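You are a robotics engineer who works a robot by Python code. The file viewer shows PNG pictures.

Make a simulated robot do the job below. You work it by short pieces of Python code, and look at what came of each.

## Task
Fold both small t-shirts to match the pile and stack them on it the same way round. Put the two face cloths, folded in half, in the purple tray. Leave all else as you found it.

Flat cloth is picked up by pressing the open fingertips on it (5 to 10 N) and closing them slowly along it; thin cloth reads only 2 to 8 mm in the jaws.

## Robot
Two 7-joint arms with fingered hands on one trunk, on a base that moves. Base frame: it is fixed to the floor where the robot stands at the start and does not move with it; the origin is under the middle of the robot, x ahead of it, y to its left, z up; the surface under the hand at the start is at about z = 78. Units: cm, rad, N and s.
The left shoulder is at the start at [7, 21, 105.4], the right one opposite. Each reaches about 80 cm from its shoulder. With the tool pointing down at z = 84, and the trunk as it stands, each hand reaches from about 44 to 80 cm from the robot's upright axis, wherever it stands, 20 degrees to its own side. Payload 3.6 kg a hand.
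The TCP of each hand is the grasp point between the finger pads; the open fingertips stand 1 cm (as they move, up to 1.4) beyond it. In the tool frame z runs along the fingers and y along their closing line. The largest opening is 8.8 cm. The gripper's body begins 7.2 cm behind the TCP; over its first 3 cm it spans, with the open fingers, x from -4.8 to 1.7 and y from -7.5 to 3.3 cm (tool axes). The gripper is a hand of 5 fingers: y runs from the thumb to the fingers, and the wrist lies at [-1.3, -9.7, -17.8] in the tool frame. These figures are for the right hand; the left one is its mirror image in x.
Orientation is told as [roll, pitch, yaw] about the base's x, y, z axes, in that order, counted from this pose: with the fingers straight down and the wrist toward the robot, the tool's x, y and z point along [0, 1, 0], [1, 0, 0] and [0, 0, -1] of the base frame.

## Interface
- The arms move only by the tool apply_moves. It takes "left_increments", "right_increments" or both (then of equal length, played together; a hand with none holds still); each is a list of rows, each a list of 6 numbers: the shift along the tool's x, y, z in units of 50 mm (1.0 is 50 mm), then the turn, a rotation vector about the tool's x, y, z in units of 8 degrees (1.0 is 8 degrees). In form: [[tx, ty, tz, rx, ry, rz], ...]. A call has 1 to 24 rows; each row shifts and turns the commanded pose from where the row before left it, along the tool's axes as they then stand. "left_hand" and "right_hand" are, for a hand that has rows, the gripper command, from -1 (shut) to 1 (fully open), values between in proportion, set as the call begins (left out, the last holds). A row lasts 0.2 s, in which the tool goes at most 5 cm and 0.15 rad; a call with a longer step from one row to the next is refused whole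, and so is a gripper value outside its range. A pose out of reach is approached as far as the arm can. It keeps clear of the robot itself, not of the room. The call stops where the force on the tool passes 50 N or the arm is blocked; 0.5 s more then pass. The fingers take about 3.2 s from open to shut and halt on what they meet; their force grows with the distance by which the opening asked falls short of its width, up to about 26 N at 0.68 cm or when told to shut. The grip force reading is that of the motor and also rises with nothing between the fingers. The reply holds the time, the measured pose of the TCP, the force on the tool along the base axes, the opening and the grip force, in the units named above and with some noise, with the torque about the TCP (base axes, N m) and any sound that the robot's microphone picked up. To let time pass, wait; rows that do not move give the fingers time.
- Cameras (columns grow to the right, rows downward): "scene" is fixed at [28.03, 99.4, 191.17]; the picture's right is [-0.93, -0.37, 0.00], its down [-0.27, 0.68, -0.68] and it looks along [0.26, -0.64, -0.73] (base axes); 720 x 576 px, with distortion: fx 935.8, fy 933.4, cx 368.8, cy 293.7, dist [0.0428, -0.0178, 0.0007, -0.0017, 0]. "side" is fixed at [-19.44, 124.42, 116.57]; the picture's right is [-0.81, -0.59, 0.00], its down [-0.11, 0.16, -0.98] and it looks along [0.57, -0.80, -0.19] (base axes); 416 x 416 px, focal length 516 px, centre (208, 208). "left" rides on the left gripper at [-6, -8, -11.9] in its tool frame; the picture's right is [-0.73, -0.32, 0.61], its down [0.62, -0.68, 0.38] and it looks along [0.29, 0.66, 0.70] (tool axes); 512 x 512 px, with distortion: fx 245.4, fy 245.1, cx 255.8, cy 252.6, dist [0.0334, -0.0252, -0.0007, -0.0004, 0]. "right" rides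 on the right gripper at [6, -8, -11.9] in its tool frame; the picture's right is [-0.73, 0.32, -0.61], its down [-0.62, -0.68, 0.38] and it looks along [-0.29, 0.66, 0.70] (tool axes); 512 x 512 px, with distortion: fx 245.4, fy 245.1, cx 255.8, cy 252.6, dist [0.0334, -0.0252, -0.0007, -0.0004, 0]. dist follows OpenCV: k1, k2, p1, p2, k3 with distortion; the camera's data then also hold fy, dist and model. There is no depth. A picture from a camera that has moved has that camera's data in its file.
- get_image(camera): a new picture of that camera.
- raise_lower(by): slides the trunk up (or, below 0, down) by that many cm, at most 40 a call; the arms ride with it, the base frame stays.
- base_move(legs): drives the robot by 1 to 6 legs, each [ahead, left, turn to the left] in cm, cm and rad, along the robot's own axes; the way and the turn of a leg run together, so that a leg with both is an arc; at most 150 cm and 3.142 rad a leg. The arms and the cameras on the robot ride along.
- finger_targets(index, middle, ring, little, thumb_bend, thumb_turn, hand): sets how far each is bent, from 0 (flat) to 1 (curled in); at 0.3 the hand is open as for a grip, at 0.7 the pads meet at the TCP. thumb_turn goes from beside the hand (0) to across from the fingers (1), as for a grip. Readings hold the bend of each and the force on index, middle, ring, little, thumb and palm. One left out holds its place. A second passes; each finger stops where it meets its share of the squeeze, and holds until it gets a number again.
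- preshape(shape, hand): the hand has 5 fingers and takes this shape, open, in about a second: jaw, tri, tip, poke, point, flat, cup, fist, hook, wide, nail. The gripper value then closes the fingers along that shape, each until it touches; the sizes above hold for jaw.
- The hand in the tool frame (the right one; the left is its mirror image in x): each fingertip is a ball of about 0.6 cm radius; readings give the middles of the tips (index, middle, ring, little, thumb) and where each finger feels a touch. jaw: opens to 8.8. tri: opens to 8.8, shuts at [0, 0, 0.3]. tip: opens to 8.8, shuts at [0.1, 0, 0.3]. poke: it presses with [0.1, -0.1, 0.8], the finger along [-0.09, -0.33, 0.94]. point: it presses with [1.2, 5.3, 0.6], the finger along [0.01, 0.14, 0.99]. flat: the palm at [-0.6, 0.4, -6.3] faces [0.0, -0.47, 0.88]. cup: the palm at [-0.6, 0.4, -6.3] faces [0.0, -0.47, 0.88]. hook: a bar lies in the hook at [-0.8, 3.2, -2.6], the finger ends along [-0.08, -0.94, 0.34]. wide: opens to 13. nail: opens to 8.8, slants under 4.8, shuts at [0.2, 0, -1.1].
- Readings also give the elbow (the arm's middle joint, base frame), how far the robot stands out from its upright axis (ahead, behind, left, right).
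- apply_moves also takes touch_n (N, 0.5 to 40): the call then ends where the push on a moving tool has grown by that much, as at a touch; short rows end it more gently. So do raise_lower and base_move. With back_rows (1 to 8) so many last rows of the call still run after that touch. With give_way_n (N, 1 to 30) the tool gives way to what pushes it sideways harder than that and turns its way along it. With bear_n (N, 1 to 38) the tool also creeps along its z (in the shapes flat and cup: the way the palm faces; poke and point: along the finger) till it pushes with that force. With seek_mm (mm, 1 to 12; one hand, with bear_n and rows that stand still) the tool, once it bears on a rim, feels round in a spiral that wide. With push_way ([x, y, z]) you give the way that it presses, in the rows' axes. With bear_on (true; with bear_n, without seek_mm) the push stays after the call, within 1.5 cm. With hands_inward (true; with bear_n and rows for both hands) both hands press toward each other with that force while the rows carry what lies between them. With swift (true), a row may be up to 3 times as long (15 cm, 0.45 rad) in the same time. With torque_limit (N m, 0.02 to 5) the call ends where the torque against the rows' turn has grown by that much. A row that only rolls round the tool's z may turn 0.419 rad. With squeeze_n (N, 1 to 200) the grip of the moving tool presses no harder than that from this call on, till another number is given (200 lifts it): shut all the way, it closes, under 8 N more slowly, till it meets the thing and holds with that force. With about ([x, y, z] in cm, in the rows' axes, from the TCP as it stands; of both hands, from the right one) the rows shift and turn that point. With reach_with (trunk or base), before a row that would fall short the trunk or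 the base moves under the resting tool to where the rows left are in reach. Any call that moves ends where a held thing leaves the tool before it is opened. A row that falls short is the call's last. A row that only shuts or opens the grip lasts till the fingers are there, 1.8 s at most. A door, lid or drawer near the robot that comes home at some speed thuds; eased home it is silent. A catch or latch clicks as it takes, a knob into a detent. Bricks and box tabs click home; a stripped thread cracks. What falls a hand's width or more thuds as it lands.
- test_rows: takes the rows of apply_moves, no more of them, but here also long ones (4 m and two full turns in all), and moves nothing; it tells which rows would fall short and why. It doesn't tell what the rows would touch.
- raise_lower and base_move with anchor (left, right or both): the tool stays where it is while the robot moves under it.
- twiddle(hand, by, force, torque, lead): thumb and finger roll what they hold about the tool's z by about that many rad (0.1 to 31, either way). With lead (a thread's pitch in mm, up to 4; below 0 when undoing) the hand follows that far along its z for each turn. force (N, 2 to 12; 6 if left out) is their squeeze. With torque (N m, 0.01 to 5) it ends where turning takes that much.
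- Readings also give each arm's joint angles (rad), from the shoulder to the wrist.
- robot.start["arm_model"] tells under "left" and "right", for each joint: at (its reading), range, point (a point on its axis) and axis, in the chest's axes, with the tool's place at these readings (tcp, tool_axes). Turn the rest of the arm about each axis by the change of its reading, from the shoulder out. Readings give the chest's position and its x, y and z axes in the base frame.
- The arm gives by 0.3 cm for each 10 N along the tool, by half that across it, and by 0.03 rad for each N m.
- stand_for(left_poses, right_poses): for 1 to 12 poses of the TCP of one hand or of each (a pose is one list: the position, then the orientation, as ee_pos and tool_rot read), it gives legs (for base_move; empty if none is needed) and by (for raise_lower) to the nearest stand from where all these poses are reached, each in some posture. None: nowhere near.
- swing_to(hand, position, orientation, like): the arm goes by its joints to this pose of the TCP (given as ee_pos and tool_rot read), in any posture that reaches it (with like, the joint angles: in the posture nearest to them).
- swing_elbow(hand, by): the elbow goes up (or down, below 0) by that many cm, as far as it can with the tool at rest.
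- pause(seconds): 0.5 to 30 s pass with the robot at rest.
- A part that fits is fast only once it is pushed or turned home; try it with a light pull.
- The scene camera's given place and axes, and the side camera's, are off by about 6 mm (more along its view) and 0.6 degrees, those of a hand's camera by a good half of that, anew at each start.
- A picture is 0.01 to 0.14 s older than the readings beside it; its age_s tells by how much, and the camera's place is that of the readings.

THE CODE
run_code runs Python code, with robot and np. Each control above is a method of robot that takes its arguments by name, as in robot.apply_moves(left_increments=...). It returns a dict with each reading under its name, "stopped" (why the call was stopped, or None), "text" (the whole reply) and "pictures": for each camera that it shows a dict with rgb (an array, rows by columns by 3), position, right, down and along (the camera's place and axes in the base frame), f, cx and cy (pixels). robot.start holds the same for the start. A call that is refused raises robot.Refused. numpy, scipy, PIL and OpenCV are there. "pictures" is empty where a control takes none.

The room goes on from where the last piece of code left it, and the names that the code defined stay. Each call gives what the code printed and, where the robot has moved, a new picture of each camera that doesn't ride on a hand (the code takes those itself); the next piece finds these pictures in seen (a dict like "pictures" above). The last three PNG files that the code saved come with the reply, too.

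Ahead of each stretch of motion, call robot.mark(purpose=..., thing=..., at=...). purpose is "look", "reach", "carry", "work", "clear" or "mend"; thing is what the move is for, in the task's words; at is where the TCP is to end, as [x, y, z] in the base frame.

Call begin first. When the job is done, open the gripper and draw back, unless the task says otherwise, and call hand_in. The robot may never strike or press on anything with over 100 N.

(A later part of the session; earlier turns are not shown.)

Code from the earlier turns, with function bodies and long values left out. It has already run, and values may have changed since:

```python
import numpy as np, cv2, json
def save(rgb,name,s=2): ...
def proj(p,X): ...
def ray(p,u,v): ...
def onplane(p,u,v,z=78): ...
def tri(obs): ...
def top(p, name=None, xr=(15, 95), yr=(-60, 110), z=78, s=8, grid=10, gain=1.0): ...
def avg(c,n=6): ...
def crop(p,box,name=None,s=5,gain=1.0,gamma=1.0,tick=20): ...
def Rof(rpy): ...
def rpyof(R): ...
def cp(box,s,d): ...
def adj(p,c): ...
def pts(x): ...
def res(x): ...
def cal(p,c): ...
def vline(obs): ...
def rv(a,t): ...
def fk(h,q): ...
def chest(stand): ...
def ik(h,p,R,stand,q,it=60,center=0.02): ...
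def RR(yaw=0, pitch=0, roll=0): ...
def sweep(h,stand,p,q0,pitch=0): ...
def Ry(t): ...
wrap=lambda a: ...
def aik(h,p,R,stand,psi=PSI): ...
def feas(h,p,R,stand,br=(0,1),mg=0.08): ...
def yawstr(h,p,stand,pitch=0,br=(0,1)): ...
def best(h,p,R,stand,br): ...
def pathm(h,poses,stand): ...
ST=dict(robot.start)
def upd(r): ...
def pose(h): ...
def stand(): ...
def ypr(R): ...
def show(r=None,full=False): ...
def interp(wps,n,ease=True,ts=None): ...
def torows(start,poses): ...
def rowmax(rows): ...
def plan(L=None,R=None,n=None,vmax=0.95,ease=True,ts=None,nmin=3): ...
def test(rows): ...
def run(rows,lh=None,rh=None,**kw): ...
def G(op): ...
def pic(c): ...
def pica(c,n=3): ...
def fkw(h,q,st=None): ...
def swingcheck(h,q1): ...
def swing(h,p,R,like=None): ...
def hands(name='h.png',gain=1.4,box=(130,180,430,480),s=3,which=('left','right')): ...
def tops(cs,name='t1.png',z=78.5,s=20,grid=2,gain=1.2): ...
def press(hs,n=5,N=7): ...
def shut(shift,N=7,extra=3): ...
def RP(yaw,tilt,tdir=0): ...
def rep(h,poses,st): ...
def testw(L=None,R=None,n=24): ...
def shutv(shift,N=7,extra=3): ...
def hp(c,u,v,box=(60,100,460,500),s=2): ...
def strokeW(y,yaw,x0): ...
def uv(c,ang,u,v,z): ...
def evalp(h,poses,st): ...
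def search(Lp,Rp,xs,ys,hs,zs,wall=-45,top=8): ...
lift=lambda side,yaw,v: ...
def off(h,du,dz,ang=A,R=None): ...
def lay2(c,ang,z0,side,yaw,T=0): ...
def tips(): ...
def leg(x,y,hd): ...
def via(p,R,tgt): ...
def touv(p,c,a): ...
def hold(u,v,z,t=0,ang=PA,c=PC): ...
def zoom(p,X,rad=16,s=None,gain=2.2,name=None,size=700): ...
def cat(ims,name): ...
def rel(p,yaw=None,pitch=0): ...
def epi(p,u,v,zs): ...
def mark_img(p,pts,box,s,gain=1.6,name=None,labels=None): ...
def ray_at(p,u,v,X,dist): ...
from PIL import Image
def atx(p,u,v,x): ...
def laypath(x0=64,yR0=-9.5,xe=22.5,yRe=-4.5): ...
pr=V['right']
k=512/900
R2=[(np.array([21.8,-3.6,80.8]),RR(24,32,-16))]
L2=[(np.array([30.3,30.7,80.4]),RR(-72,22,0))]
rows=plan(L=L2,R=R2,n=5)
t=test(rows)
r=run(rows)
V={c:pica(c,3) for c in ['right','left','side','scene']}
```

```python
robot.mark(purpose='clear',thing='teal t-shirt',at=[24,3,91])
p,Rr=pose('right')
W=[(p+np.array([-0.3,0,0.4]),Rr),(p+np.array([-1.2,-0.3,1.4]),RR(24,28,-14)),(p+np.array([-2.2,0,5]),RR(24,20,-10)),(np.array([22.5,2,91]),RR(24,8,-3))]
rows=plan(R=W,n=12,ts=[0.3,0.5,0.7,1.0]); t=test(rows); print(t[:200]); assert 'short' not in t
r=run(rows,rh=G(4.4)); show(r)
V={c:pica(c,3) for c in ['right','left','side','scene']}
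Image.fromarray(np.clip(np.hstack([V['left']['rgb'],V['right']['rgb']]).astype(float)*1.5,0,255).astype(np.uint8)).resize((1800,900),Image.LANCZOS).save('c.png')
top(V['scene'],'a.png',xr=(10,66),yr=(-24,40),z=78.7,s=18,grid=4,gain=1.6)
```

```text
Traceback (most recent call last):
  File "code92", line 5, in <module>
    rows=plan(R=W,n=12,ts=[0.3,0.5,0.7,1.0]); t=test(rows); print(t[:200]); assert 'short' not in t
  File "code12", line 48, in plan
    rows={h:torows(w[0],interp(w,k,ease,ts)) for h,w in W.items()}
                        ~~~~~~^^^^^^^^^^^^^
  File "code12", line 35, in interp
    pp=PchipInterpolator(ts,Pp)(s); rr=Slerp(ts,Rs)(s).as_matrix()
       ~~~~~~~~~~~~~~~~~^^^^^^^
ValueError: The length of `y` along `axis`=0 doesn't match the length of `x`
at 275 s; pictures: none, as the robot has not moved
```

```python
rows=plan(R=W,n=12,ts=[0,0.3,0.5,0.7,1.0]); t=test(rows); print(t[:200]); assert 'short' not in t
r=run(rows,rh=G(4.4)); show(r)
V={c:pica(c,3) for c in ['right','left','side','scene']}
Image.fromarray(np.clip(np.hstack([V['left']['rgb'],V['right']['rgb']]).astype(float)*1.5,0,255).astype(np.uint8)).resize((1800,900),Image.LANCZOS).save('c.png')
top(V['scene'],'a.png',xr=(10,66),yr=(-24,40),z=78.7,s=18,grid=4,gain=1.6)
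```

```text
12 rows: every row is in reach
right fingertips at the last pose, as now bent (base frame): [[22.5, 2.7, 90.5], [23.0, 1.2, 90.6], [23.4, -0.1, 91.1], [23.8, -1.3, 92.1], [22.2, 1.9, 90.8]]
every row is in reach
right fingertips at the last pose, as now bent (base frame): [[22.5, 2.7, 90.5], [23.0, 1.2, 90.6], [23.4, -0.1, 91.1], [23.8, -1.3, 92.1], [22.2, 1.9, 90.8]]
l [30.3 30.8 80.4] [-71.8  21.8  -0.2] F [0.9, 1.0, 0.2] op 0.0 gf 25.8 ff [0.0, 0.1, 0.0, 0.0, 0.1, 0.1] q [0.2, 0.9, -0.97, 1.42, 2.39, -0.6, -1.96] el [6.6, 55.2, 112.7]
r [22.6  2.  90.9] [24.   8.2 -3. ] F [0.5, 0.6, -0.6] op 4.45 gf 0.0 ff [0.1, 0.1, 0.1, 0.0, 0.0, 0.0] q [0.13, 0.86, -1.24, 2.33, -0.32, -1.1, 1.05] el [2.7, -30.9, 111.2]
t 279.9 stand [-6.9900e+00  1.1950e+01 -1.8000e-02  1.3286e+02]
at 280 s; pictures: scene, side, c.png, a.png
```

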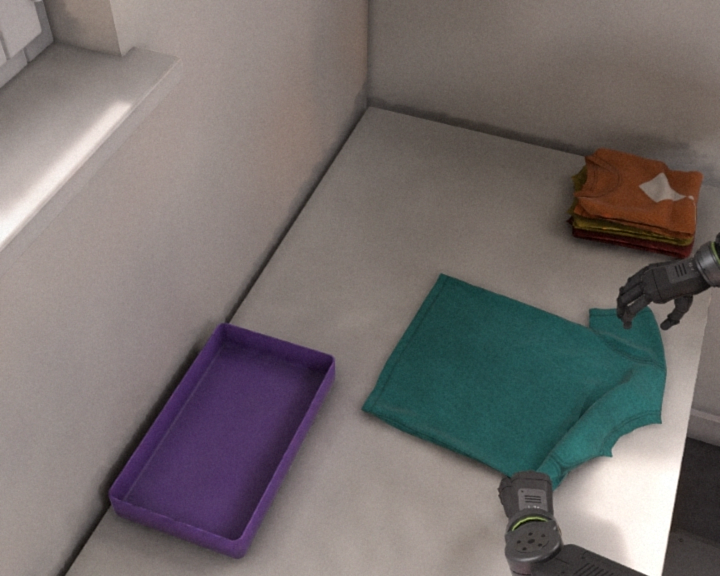

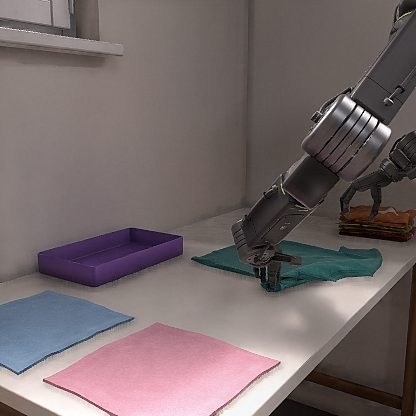

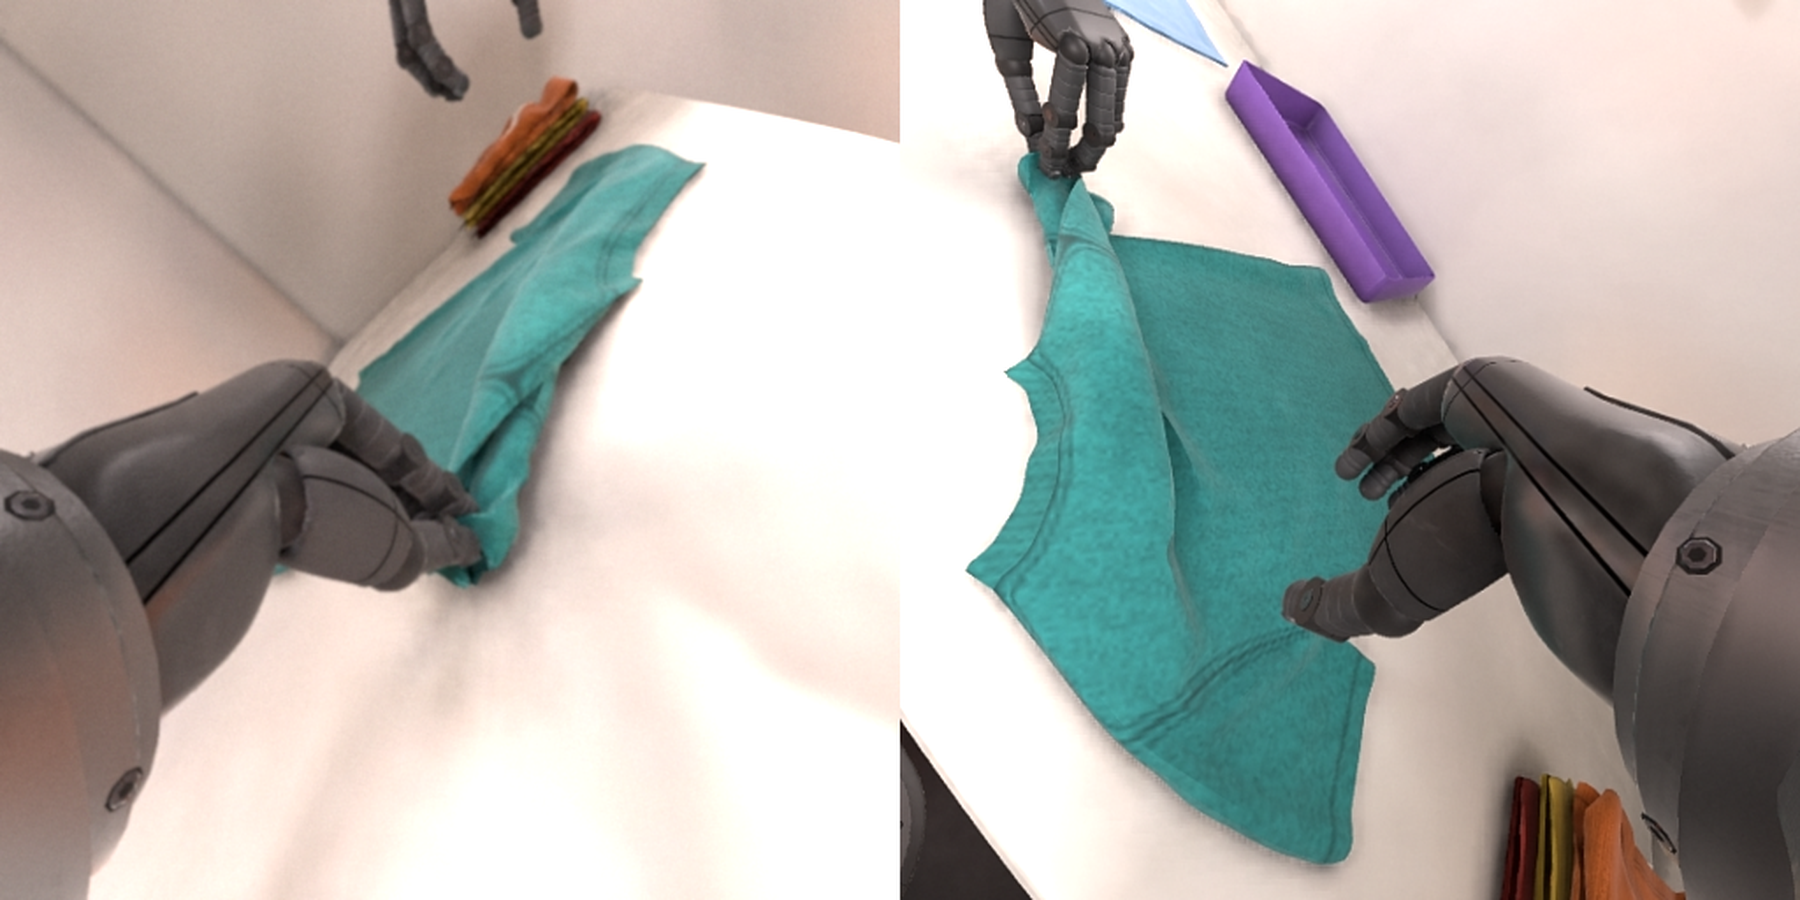

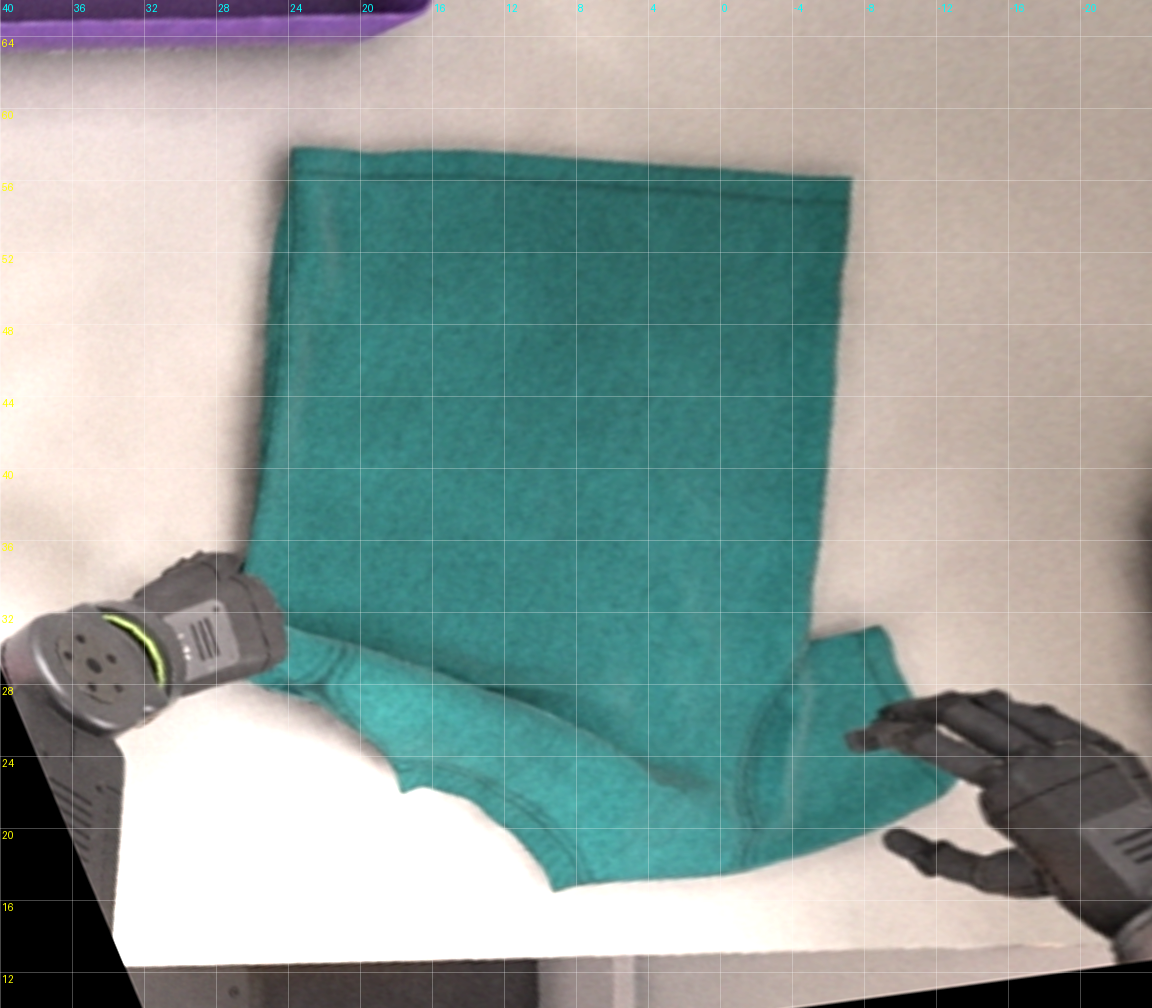

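```python
robot.mark(purpose='clear',thing='teal t-shirt',at=[25,28,91])
p,Rl=pose('left')
W=[(p+np.array([0,0.2,0.4]),Rl),(p+np.array([-0.2,0.6,1.6]),RR(-70,19,0)),(p+np.array([-1.2,0.8,5]),RR(-62,12,0)),(np.array([24,29.5,91]),RR(-40,3,0))]
rows=plan(L=W,n=12,ts=[0,0.3,0.5,0.7,1.0]); t=test(rows); print(t[:200]); assert 'short' not in t
r=run(rows,lh=G(4.4)); show(r)
V={c:pica(c,3) for c in ['right','left','side','scene']}
Image.fromarray(np.clip(np.hstack([V['left']['rgb'],V['right']['rgb']]).astype(float)*1.5,0,255).astype(np.uint8)).resize((1800,900),Image.LANCZOS).save('c.png')
top(V['scene'],'a.png',xr=(10,66),yr=(-24,40),z=78.7,s=18,grid=4,gain=1.6)
```

```text
12 rows: every row is in reach
left fingertips at the last pose, as now bent (base frame): [[23.9, 28.7, 90.6], [24.8, 29.9, 90.5], [25.3, 31.3, 90.9], [26.2, 32.1, 92.0], [23.4, 29.9, 90.6]]
every row is in reach
left fingertips at the last pose, as now bent (base frame): [[23.9, 28.7, 90.6], [24.8, 29.9, 90.5], [25.3, 31.3, 90.9], [26.2, 32.1, 92.0], [23.4, 29.9, 90.6]]
l [24.  29.4 91. ] [-40.3   3.1   0. ] F [0.3, 0.3, -0.3] op 4.39 gf 0.1 ff [0.1, 0.0, 0.0, 0.0, 0.0, 0.0] q [1.35, 1.12, -2.45, 2.3, 2.84, 0.67, -1.59] el [15.0, 59.3, 127.4]
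r [22.6  2.  90.9] [24.   8.2 -3. ] F [0.9, -0.2, -0.4] op 4.45 gf 0.0 ff [0.0, 0.0, 0.0, 0.1, 0.0, 0.0] q [0.13, 0.86, -1.24, 2.33, -0.32, -1.1, 1.05] el [2.7, -30.9, 111.2]
t 284.5 stand [-6.9700e+00  1.1960e+01 -1.8000e-02  1.3289e+02]
at 284 s; pictures: scene, side, c.png, a.png
```

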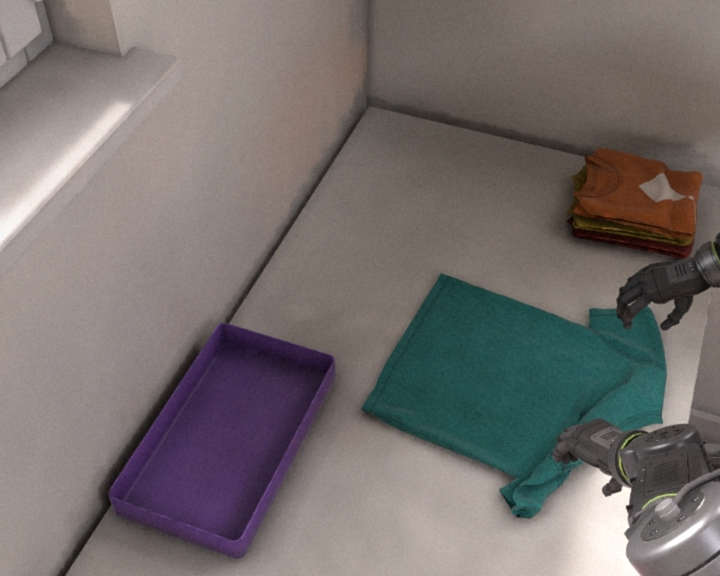

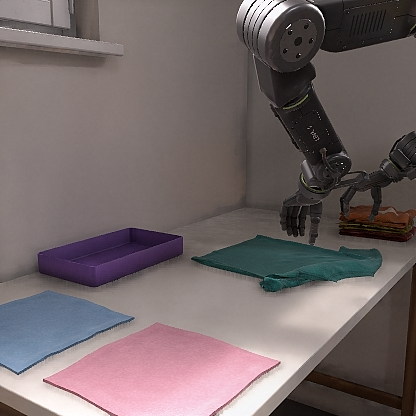

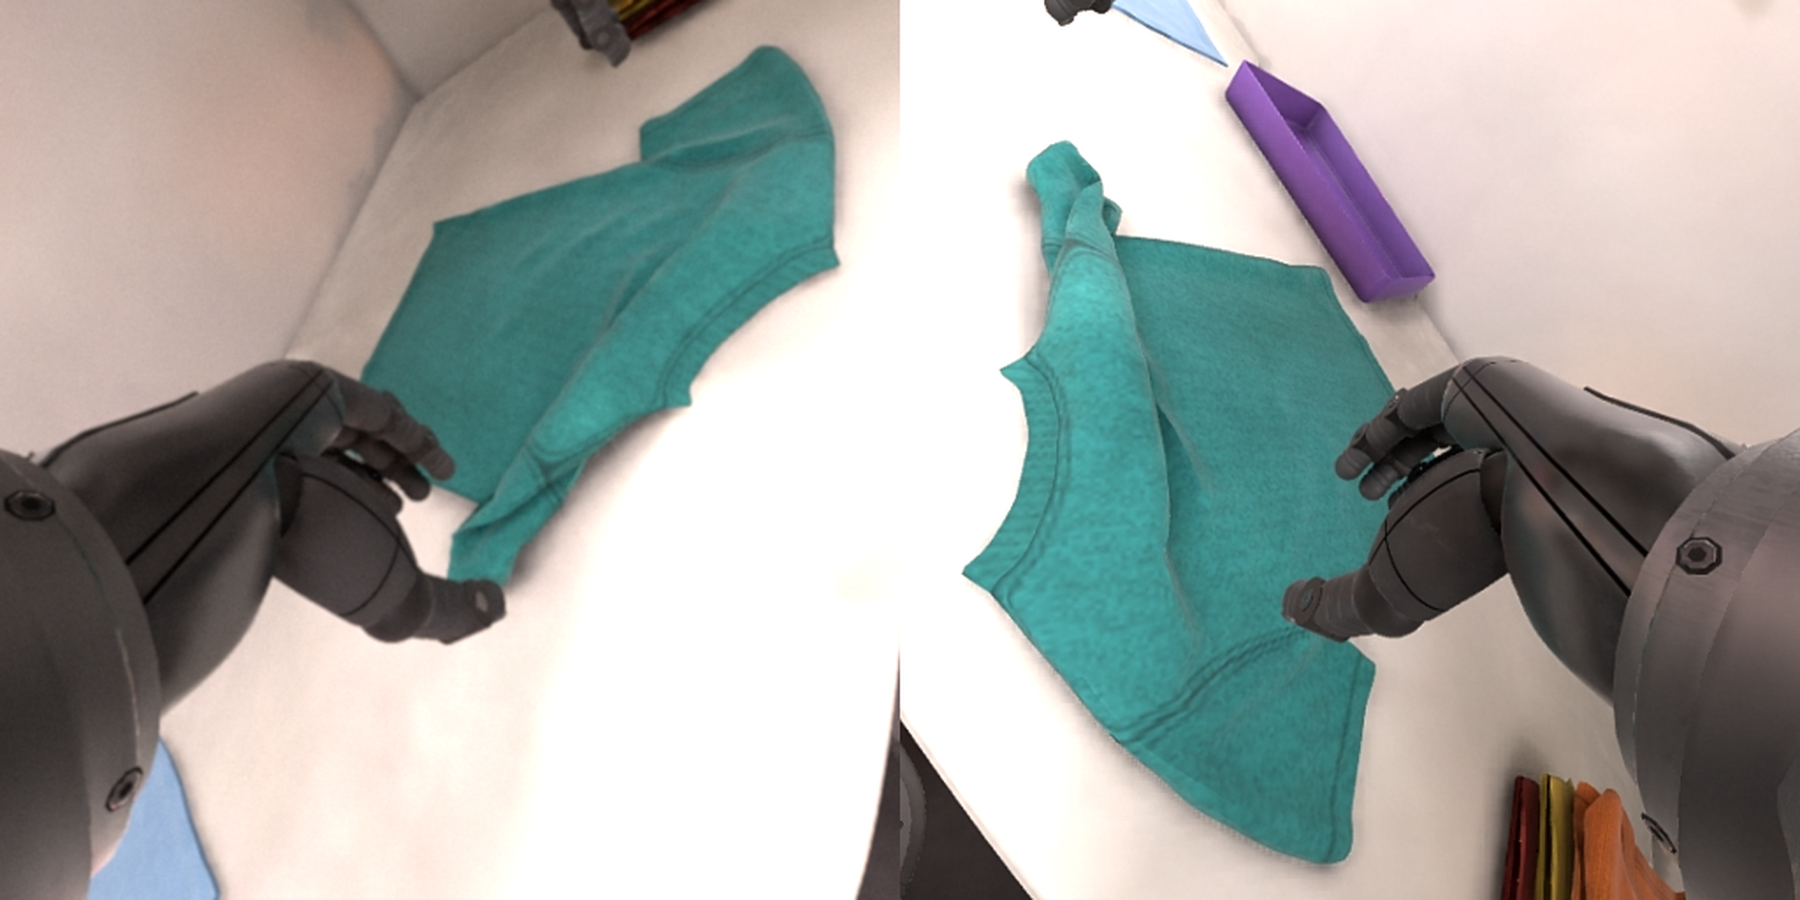

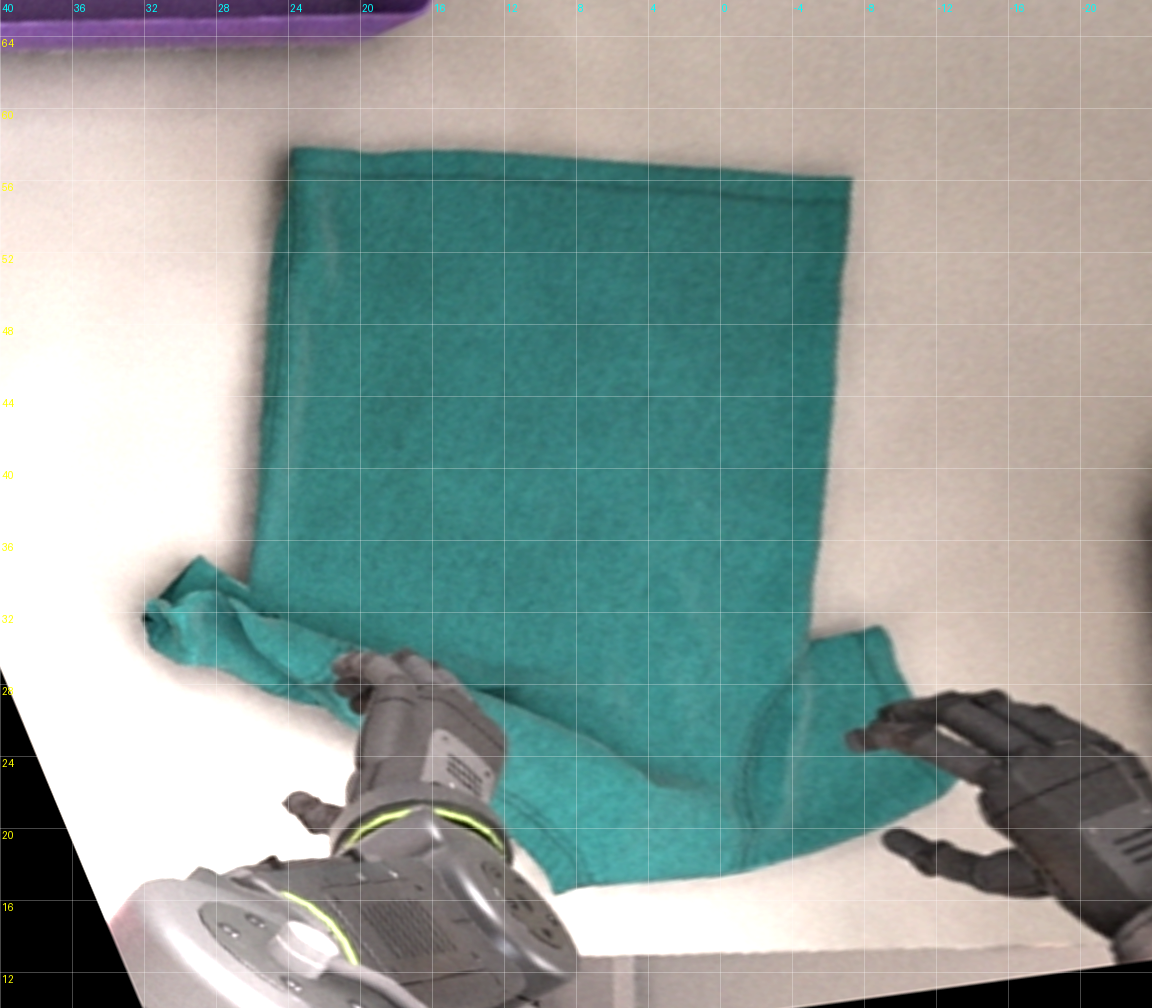

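```python
crop(V['left'],(230,170,420,350),'a.png',s=7,gain=1.6)
crop(V['right'],(30,60,200,260),'b.png',s=7,gain=1.6)
crop(V['scene'],(480,400,620,530),'c.png',s=8,gain=1.7)
```

```text
at 284 s; pictures: a.png, b.png, c.png
```

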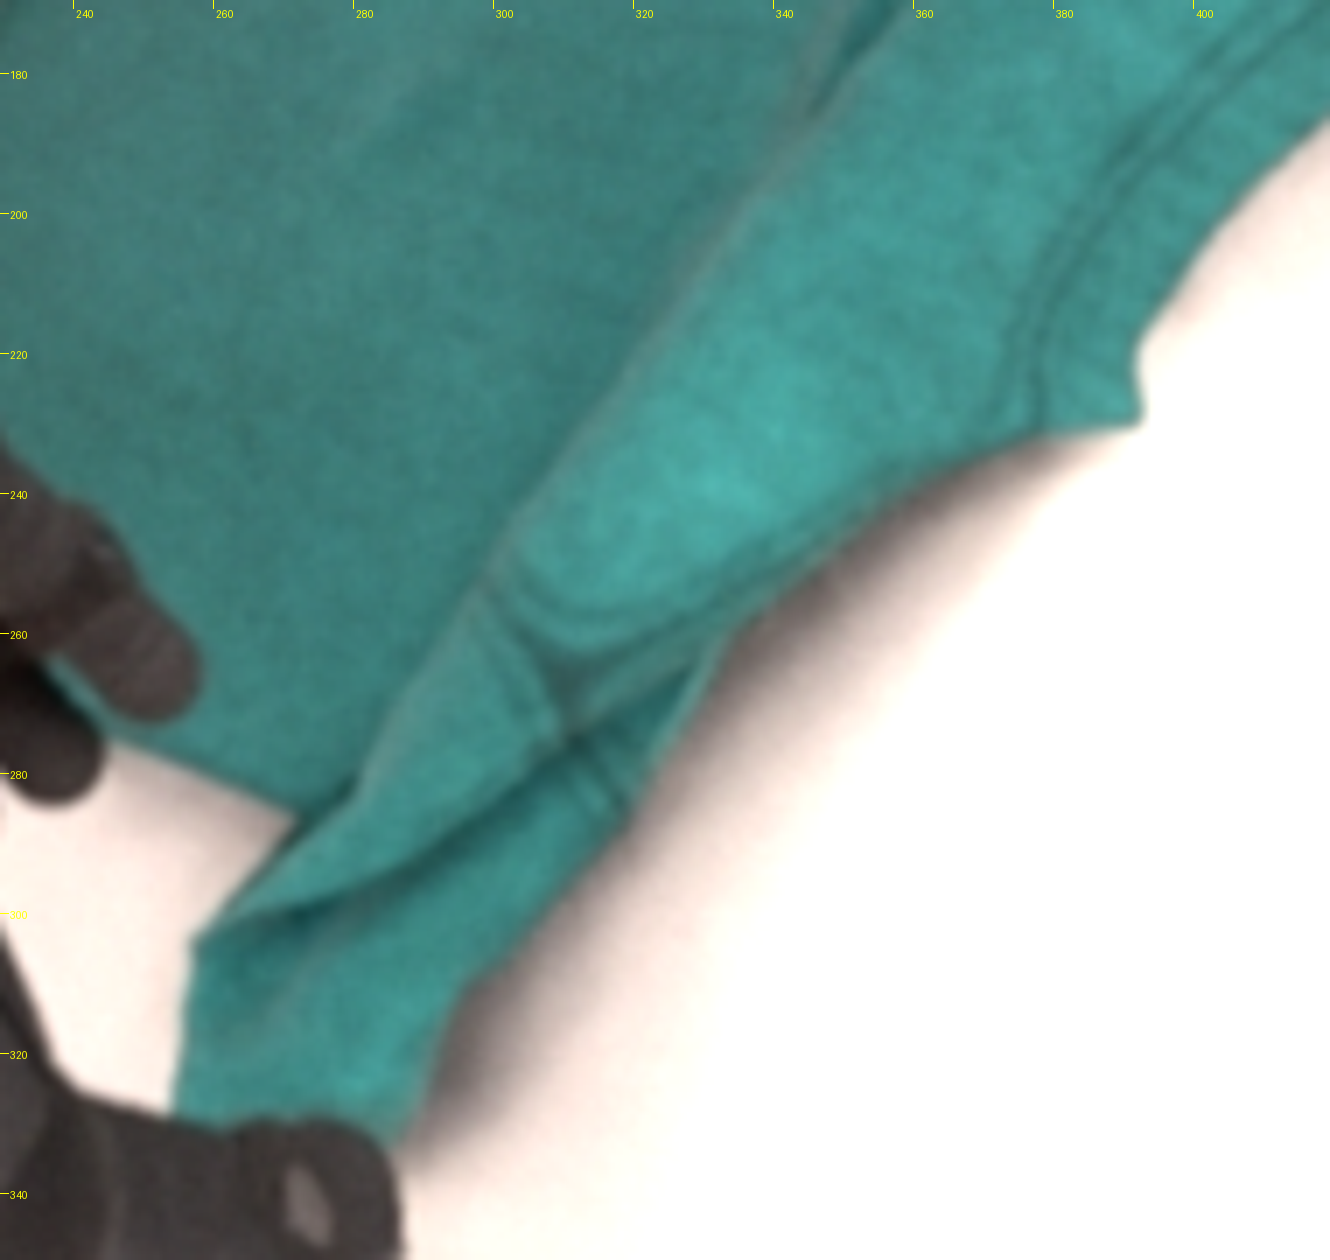

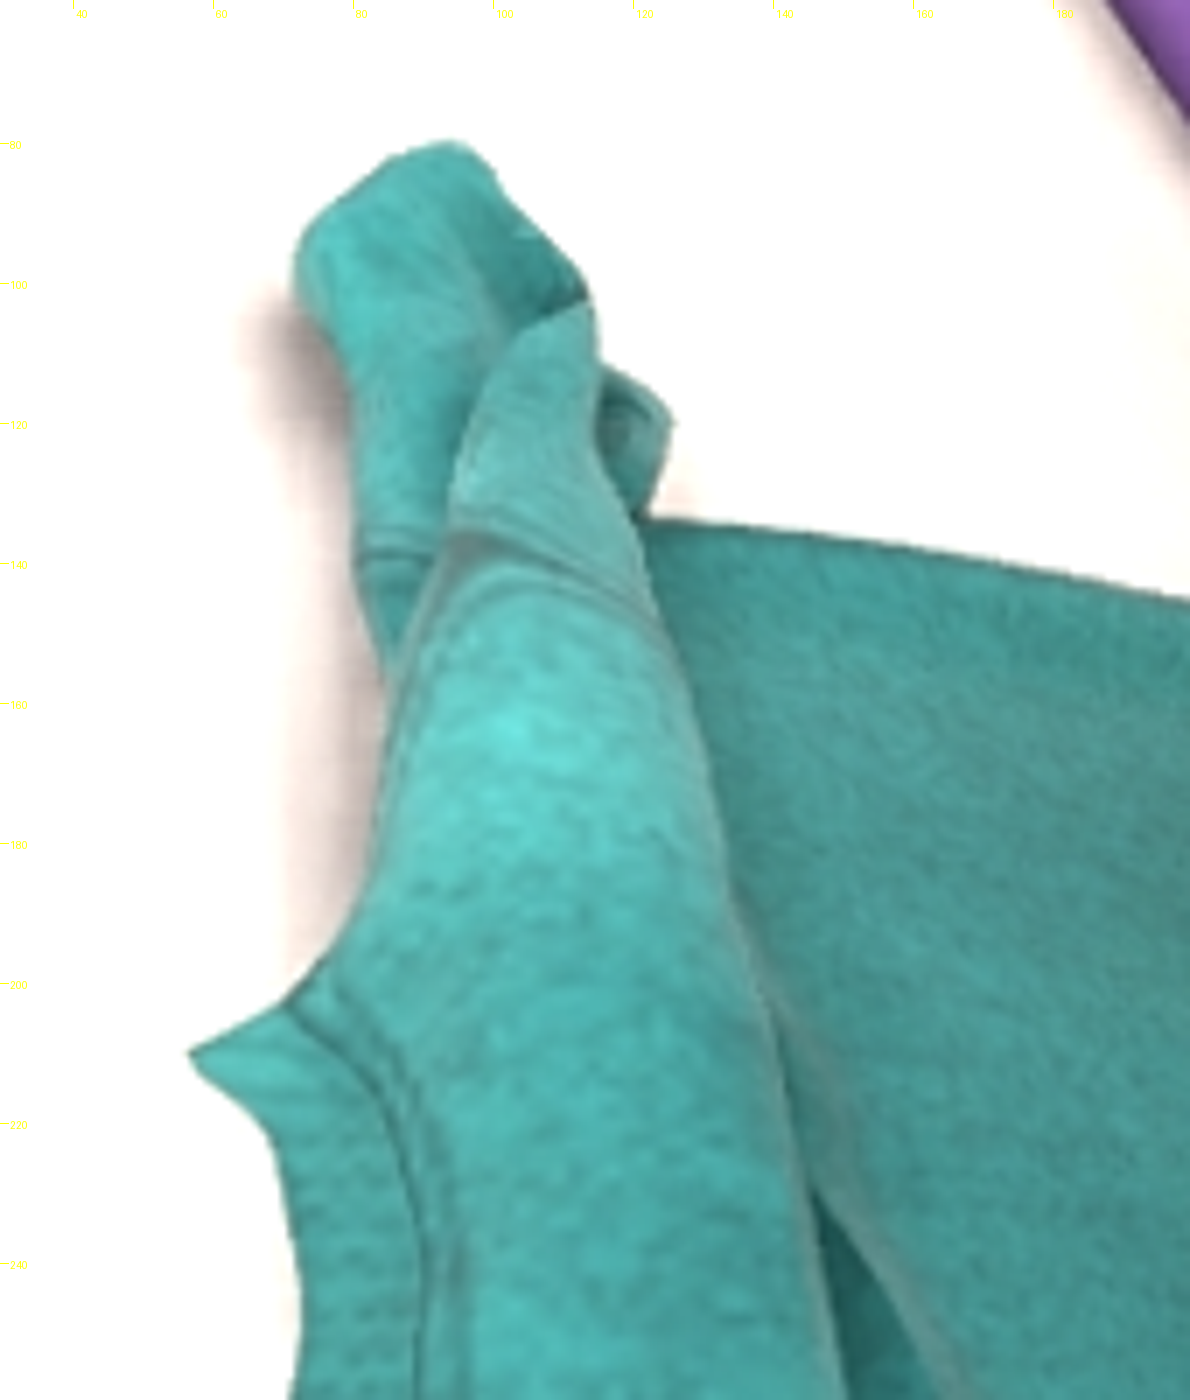

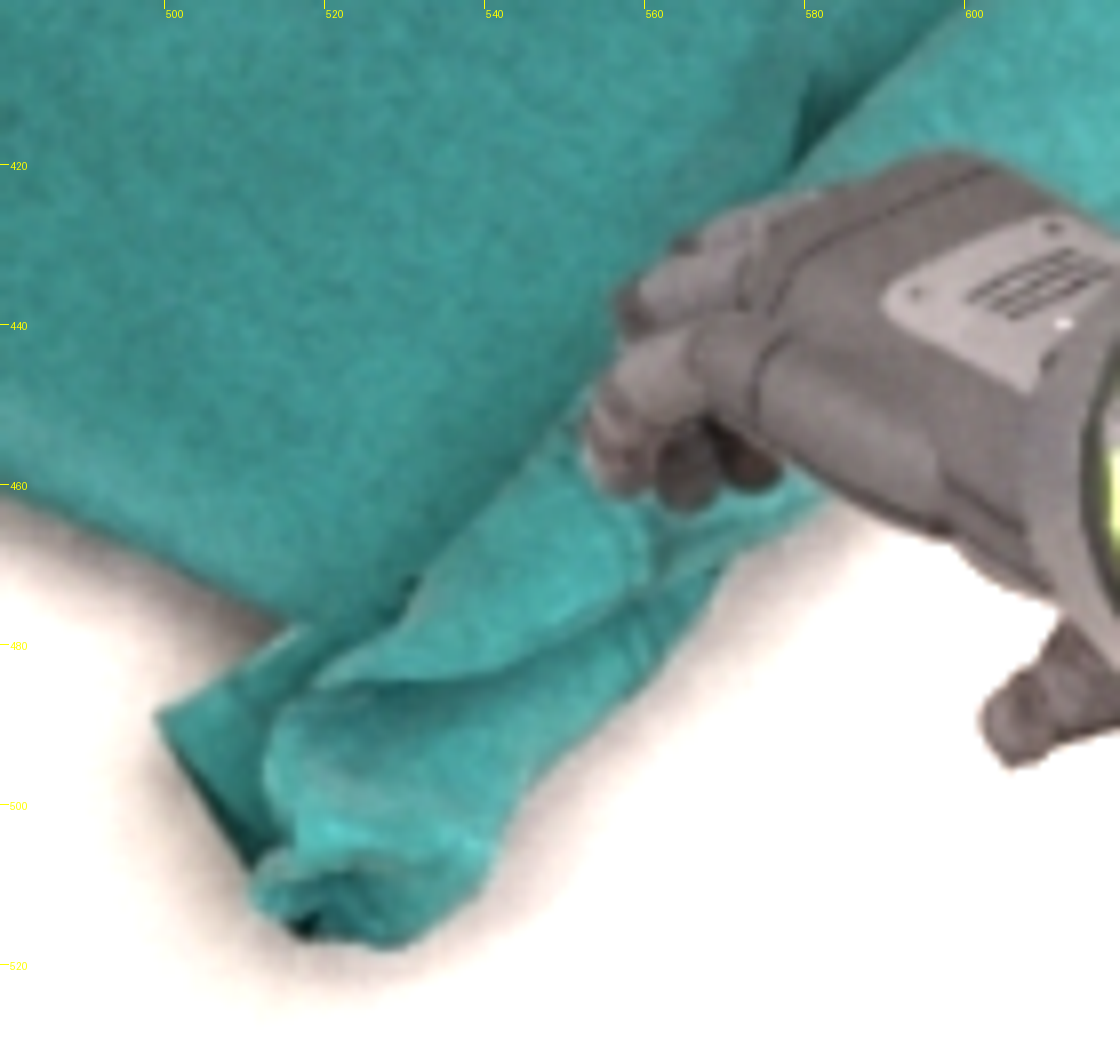

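```python
pl,pr,psn=V['left'],V['right'],V['scene']
print('collar',tri([(pl,392,230),(pr,57,210)]))
print('collar base',tri([(pl,378,231),(pr,71,203)]))
print('seam',tri([(pl,311,268),(pr,96,138),(psn,561,469)]))
print('seam F ridge',tri([(pl,320,285),(pr,81,139),(psn,561,482)]))
print('B ridge',tri([(pl,299,255),(pr,123,148),(psn,550,452)]))
print('notch',tri([(pl,259,302),(pr,113,103),(psn,519,485)]))
print('low',tri([(pr,125.5,120),(psn,499,489)]))
print('collar2',tri([(pl,477,151),(pr,36,326)]))
print('seam2',tri([(pl,472,77),(pr,128,425)]))
for u,v in [(355,241),(335,258)]: print(onplane(pl,u,v,80.5))
```

```text
collar (array([22.19828894, 17.31764087, 77.51318087]), [0.24137955645958994, 0.24137955645958933])
collar base (array([23.42866786, 17.65434777, 77.83095099]), [0.22423880219208964, 0.2242388021920858])
seam (array([28.13857606, 23.57008393, 80.14297444]), [0.35025432094418285, 0.2706038366310139, 0.13140455269328183])
seam F ridge (array([27.57139605, 24.70359446, 78.57445073]), [0.293044044603769, 0.21039359724719578, 0.19826299135291112])
B ridge (array([30.14061095, 22.10195823, 80.57546158]), [0.4178040100422169, 0.2838324322631952, 0.354510553980852])
notch (array([32.79424816, 28.73603958, 80.67975677]), [0.5676283362117561, 0.49384023115345127, 0.22361050507513555])
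low (array([35.13585941, 28.55265606, 78.05229505]), [0.051925300293858334, 0.051925300293855406])
collar2 (array([16.65273611,  8.39027962, 77.44588367]), [0.21878899966010745, 0.2187889996601083])
seam2 (array([18.03519239, -1.50290616, 78.02606054]), [0.3162422289942494, 0.31624222899424986])
[24.45749782 20.1923355  80.5       ]
[25.95994403 22.25900874 80.5       ]
at 284 s; pictures: none, as the robot has not moved
```

```python
TC=(57,8.3); TA=-5
def T(u,v,z): return uv(TC,TA,u,v,z)
print(T(-39.5,13.3,79),T(0,15.5,79))
Lp=[(np.array([26,22,80]),RR(-38,-15)),(np.array([17.5,23.3,79.5]),RR(-38,-15)),
    (T(-31,21.5,79.2),RR(TA-90)),(T(-31,9,90),RR(TA-90,-10)),(T(-31,-1,81),RR(TA-90,-25)),
    (T(-2,-12.6,79.2),RR(TA-90)),(T(-2,-7.5,81),RR(TA-90,35)),
    (T(-38,5,79.5),RR(TA-25)),(T(-4,5,81.6),RR(TA-25,-20))]
Rp=[(T(-2,12.6,79.2),RR(TA+90)),(T(-2,7.5,81),RR(TA+90,35)),
    (T(-32,-21.5,79.2),RR(TA+90)),(T(-32,-9,90),RR(TA+90,-10)),(T(-32,1,81),RR(TA+90,-25)),
    (T(-38,-5,79.5),RR(TA+25)),(T(-4,-5,81.6),RR(TA+25,-20))]
for st in [stand(),(-7,12,-0.018,122),(-7,12,-0.018,127),(-5,11,-0.05,121.4)]:
    print(st); print(rep('left',Lp,st)); print(rep('right',Rp,st))
search(Lp,Rp,[-10,-7,-4,-1],[12],[-0.018],[118,122,126,130])
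```

```text
[18.8094808  24.99204132 79.        ] [58.35091401 23.74101782 79.        ]
(-6.97, 11.96, -0.018, 132.89)
['0.57 e[19, 50, 115]', '0.48 e[16, 52, 115]', '0.85 e[15, 55, 118]', '0.53 e[19, 52, 118]', '0.54 e[26, 36, 116]', 'far', 'far', '0.58 e[-12, 37, 105]', 'far']
['far', 'far', '0.86 e[7, -34, 117]', '0.43 e[14, -31, 116]', '0.54 e[25, -14, 116]', '0.58 e[-12, -15, 105]', 'far']
(-7, 12, -0.018, 122)
['0.33 e[20, 53, 110]', '0.13 e[6, 55, 102]', '0.64 e[12, 59, 112]', '0.30 e[20, 54, 113]', '0.49 e[30, 37, 115]', 'far', 'far', '0.19 e[-16, 30, 96]', '0.49 e[29, 32, 112]']
['far', 'far', '0.49 e[1, -36, 107]', '0.19 e[15, -32, 108]', '0.48 e[29, -15, 115]', '0.19 e[-17, -8, 96]', '0.59 e[29, -14, 115]']
(-7, 12, -0.018, 127)
['0.48 e[21, 51, 114]', '0.29 e[8, 55, 107]', '0.79 e[14, 58, 116]', '0.39 e[20, 54, 115]', '0.51 e[28, 37, 115]', 'far', 'far', '0.36 e[-15, 33, 100]', '0.34 e[27, 28, 114]']
['far', 'far', '0.64 e[3, -35, 111]', '0.28 e[13, -31, 111]', '0.50 e[27, -15, 115]', '0.36 e[-17, -8, 101]', '0.56 e[27, -12, 115]']
(-5, 11, -0.05, 121.4)
['0.23 e[17, 54, 106]', '0.05 e[-3, 51, 98]', '0.55 e[11, 59, 110]', '0.19 e[20, 54, 110]', '0.47 e[32, 37, 115]', 'far', 'far', '0.12 e[-16, 32, 97]', '0.59 e[33, 34, 115]']
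['far', 'far', '0.42 e[0, -36, 105]', '0.14 e[17, -32, 107]', '0.47 e[30, -15, 115]', '0.17 e[-16, -11, 96]', '0.58 e[30, -16, 115]']
at 284 s; pictures: none, as the robot has not moved
```

```python
from scipy.spatial.transform import Rotation as Rot
def lean(R,deg,tdir=TA):
    # fingers pushed toward tdir by deg
    a=np.radians(tdir); ax=np.array([np.sin(a),-np.cos(a),0])
    return Rot.from_rotvec(ax*np.radians(deg)).as_matrix()@R
print(lean(RR(0),20,0)[:,2])
ln=15
# B: own-side hand at the hem (push), other at the sleeve (pull)
LpB=[(T(-2,12.6,79.2),lean(RR(TA-90),ln)),(T(-2,7.5,81),lean(RR(TA-90,-25),ln)),
     (T(-32,-21.5,79.2),RR(TA-90)),(T(-32,-9,90),RR(TA-90,15)),(T(-32,1,81),RR(TA-90,35))]
RpB=[(np.array([26,22,80]),RR(20,-15)),(np.array([17.5,23.3,79.5]),RR(20,-15)),
     (T(-31,21.5,79.2),RR(TA+90)),(T(-31,9,90),RR(TA+90,15)),(T(-31,-1,81),RR(TA+90,35)),
     (T(-2,-12.6,79.2),lean(RR(TA+90),ln)),(T(-2,-7.5,81),lean(RR(TA+90,-25),ln))]
LpA=Lp[:5]+[(T(-2,-12.6,79.2),lean(RR(TA-90),ln)),(T(-2,-7.5,81),lean(RR(TA-90,30),ln))]
RpA=[(T(-2,12.6,79.2),lean(RR(TA+90),ln)),(T(-2,7.5,81),lean(RR(TA+90,30),ln))]+Rp[2:5]
for nm,(a,b) in {'A':(LpA,RpA),'B':(LpB,RpB)}.items():
    for st in [(-7,12,-0.018,126),(-3,12,-0.018,126),(0,12,-0.018,126),(0,12,-0.018,131),(2,12,-0.018,129)]:
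        print(nm,st); print(' ',rep('left',a,st)); print(' ',rep('right',b,st))
print([l for l in ST['text'].split('\n') if 'out' in l][:3] if 'text' in ST else ST.keys())
```

```text
[ 0.34202014  0.         -0.93969262]
A (-7, 12, -0.018, 126)
  ['0.44 e[21, 52, 114]', '0.26 e[8, 55, 106]', '0.76 e[14, 58, 116]', '0.37 e[20, 54, 115]', '0.49 e[28, 37, 115]', 'far', 'far']
  ['far', 'far', '0.61 e[3, -36, 111]', '0.26 e[14, -31, 110]', '0.48 e[27, -15, 115]']
A (-3, 12, -0.018, 126)
  ['0.35 e[21, 53, 110]', '0.20 e[-2, 51, 102]', '0.63 e[12, 59, 112]', '0.24 e[20, 54, 110]', '0.47 e[33, 37, 115]', 'far', 'far']
  ['far', 'far', '0.51 e[1, -35, 109]', '0.14 e[14, -32, 108]', '0.46 e[31, -15, 115]']
A (0, 12, -0.018, 126)
  ['0.28 e[22, 54, 109]', '0.16 e[-14, 32, 104]', '0.55 e[11, 59, 111]', '0.15 e[20, 54, 108]', '0.42 e[36, 36, 115]', '0.17 e[31, 22, 110]', 'far']
  ['0.37 e[32, -6, 110]', '0.55 e[29, -12, 105]', '0.44 e[0, -33, 108]', '0.06 e[14, -31, 106]', '0.40 e[35, -14, 115]']
A (0, 12, -0.018, 131)
  ['0.43 e[25, 51, 114]', '0.35 e[-13, 33, 108]', '0.73 e[13, 58, 114]', '0.28 e[19, 54, 112]', '0.45 e[33, 36, 115]', 'far', 'far']
  ['far', 'far', '0.62 e[3, -34, 113]', '0.19 e[13, -31, 110]', '0.43 e[32, -14, 115]']
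A (2, 12, -0.018, 129)
  ['0.35 e[28, 51, 113]', '0.25 e[-12, 37, 107]', '0.60 e[11, 59, 112]', '0.17 e[19, 54, 108]', '0.43 e[36, 36, 114]', '0.15 e[32, 22, 112]', 'far']
  ['0.37 e[33, -6, 110]', '0.53 e[30, -11, 107]', '0.51 e[1, -33, 111]', '0.08 e[12, -31, 107]', '0.41 e[35, -14, 114]']
B (-7, 12, -0.018, 126)
  ['far', '0.39 e[28, 29, 113]', '0.33 e[20, 27, 103]', '0.55 e[18, 44, 103]', '0.70 e[10, 50, 102]']
  ['0.31 e[28, -5, 116]', '0.17 e[26, -1, 114]', '0.34 e[21, -5, 105]', '0.55 e[16, -21, 103]', '0.76 e[6, -26, 101]', '0.63 e[24, -18, 110]', '0.60 e[27, -13, 114]']
B (-3, 12, -0.018, 126)
  ['0.68 e[30, 41, 111]', '0.58 e[32, 35, 113]', '0.35 e[22, 28, 102]', '0.44 e[17, 43, 100]', '0.77 e[12, 51, 102]']
  ['0.27 e[32, -3, 116]', '0.12 e[30, 1, 114]', '0.37 e[23, -6, 103]', '0.43 e[16, -21, 100]', '0.74 e[7, -27, 101]', '0.78 e[26, -23, 111]', '0.67 e[31, -17, 115]']
B (0, 12, -0.018, 126)
  ['0.76 e[32, 44, 111]', '0.64 e[36, 37, 116]', '0.35 e[23, 28, 100]', '0.36 e[18, 43, 99]', '0.71 e[11, 51, 102]']
  ['0.22 e[34, -2, 116]', '0.05 e[32, 3, 114]', '0.38 e[25, -6, 101]', '0.35 e[14, -19, 98]', '0.67 e[4, -26, 100]', '0.89 e[28, -26, 112]', '0.65 e[34, -19, 116]']
B (0, 12, -0.018, 131)
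  ['0.71 e[31, 40, 113]', '0.59 e[33, 35, 115]', '0.32 e[22, 27, 105]', '0.50 e[16, 43, 104]', '0.72 e[12, 49, 105]']
  ['0.24 e[33, -3, 116]', '0.16 e[-3, -4, 102]', '0.35 e[23, -5, 106]', '0.49 e[12, -19, 103]', '0.75 e[8, -26, 105]', '0.85 e[28, -23, 113]', '0.70 e[32, -17, 117]']
B (2, 12, -0.018, 129)
  ['0.81 e[33, 44, 112]', '0.66 e[36, 38, 116]', '0.34 e[23, 28, 102]', '0.40 e[16, 43, 101]', '0.77 e[13, 51, 104]']
  ['0.20 e[35, -2, 115]', '0.09 e[-2, -5, 100]', '0.38 e[24, -6, 103]', '0.39 e[12, -19, 100]', '0.76 e[7, -26, 103]', '0.92 e[29, -26, 114]', '0.65 e[34, -19, 116]']
['stands out: [59.0, 27.0, 51.0, 53.0]']
at 284 s; pictures: none, as the robot has not moved
```

```python
robot.mark(purpose='reach',thing='teal t-shirt: left hem corner and left shoulder',at=T(-2.2,12.7,79.3).tolist())
r=robot.base_move(legs=[[4,0,0]]); upd(r)
r=robot.raise_lower(by=-5); upd(r); show(r)
RLh=lean(RR(TA-90),13)
RRs=RR(54,3,-10)
Lw=[(np.array([40,27,89]),lean(RR(-65),8)),(T(-3.2,12.7,84),RLh)]
Rw=[(np.array([26.6,11,87]),RR(40,6,-6)),(np.array([26.5,19.8,85]),RRs)]
rows=plan(L=Lw,R=Rw,n=12); t=test(rows); print(t[:600])
```

```text
l [28.  29.3 86. ] [-40.4   3.1  -0. ] F [0.1, 0.5, 0.0] op 4.39 gf 0.1 ff [0.0, 0.1, 0.0, 0.0, 0.1, 0.0] q [1.35, 1.12, -2.45, 2.3, 2.84, 0.67, -1.6] el [19.1, 59.2, 122.4]
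r [26.6  1.8 86. ] [24.   8.  -3.1] F [0.3, -1.2, -0.2] op 4.45 gf 0.1 ff [0.1, 0.0, 0.0, 0.0, 0.0, 0.0] q [0.13, 0.86, -1.24, 2.33, -0.31, -1.11, 1.05] el [6.7, -31.0, 106.2]
t 287.5 stand [-2.9500e+00  1.1860e+01 -2.3000e-02  1.2787e+02]
12 rows: left hand would fall short: row 3 (row 3: joint 3, 5 at its end (1 is at the shoulder); short by 1.0 cm and 0.035 rad; another posture of the arm reaches the last pose; with reach_with the robot looks for a place from which the rows are in reach)
left fingertips at the last pose, as now bent (base frame): [[54.2, 18.5, 83.6], [55.6, 18.4, 83.9], [56.9, 18.3, 84.5], [57.9, 18.0, 85.8], [55.2, 24.1, 83.8]]
right fingertips at the last pose, as now bent (base frame): [[27.8, 22.4, 84.7], [28.9, 21.5, 85.0], [29.9, 20.7, 85.5], [30.9, 20.2, 86.8], [24.8, 17.5, 84.5]]
left hand would fall short: row 3 (row 3: joint 3, 5 at its end (1 is at the shoulder); short by 1.0 cm and 0.035 rad; another posture of the arm reaches the last pose; with reach_with the robot looks for a place from which the rows are in reach)
left fingertips at the last pose, as now bent (base frame): [[54.2, 18.5, 83.6], [55.6, 18.4, 83.9], [56.9, 18.3, 84.5], [57.9, 18.0, 85.8], [55.2, 24.1, 83.8]]
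right fingertips at the last pose, as now bent (base frame): [[27.8, 22.4, 84.7], [28.9, 21.5, 85.0], [29.9, 20.7, 85.5], [30.9, 20.2, 86.8], [24.8, 17.5, 84.5]]
at 288 s; pictures: scene, side
```

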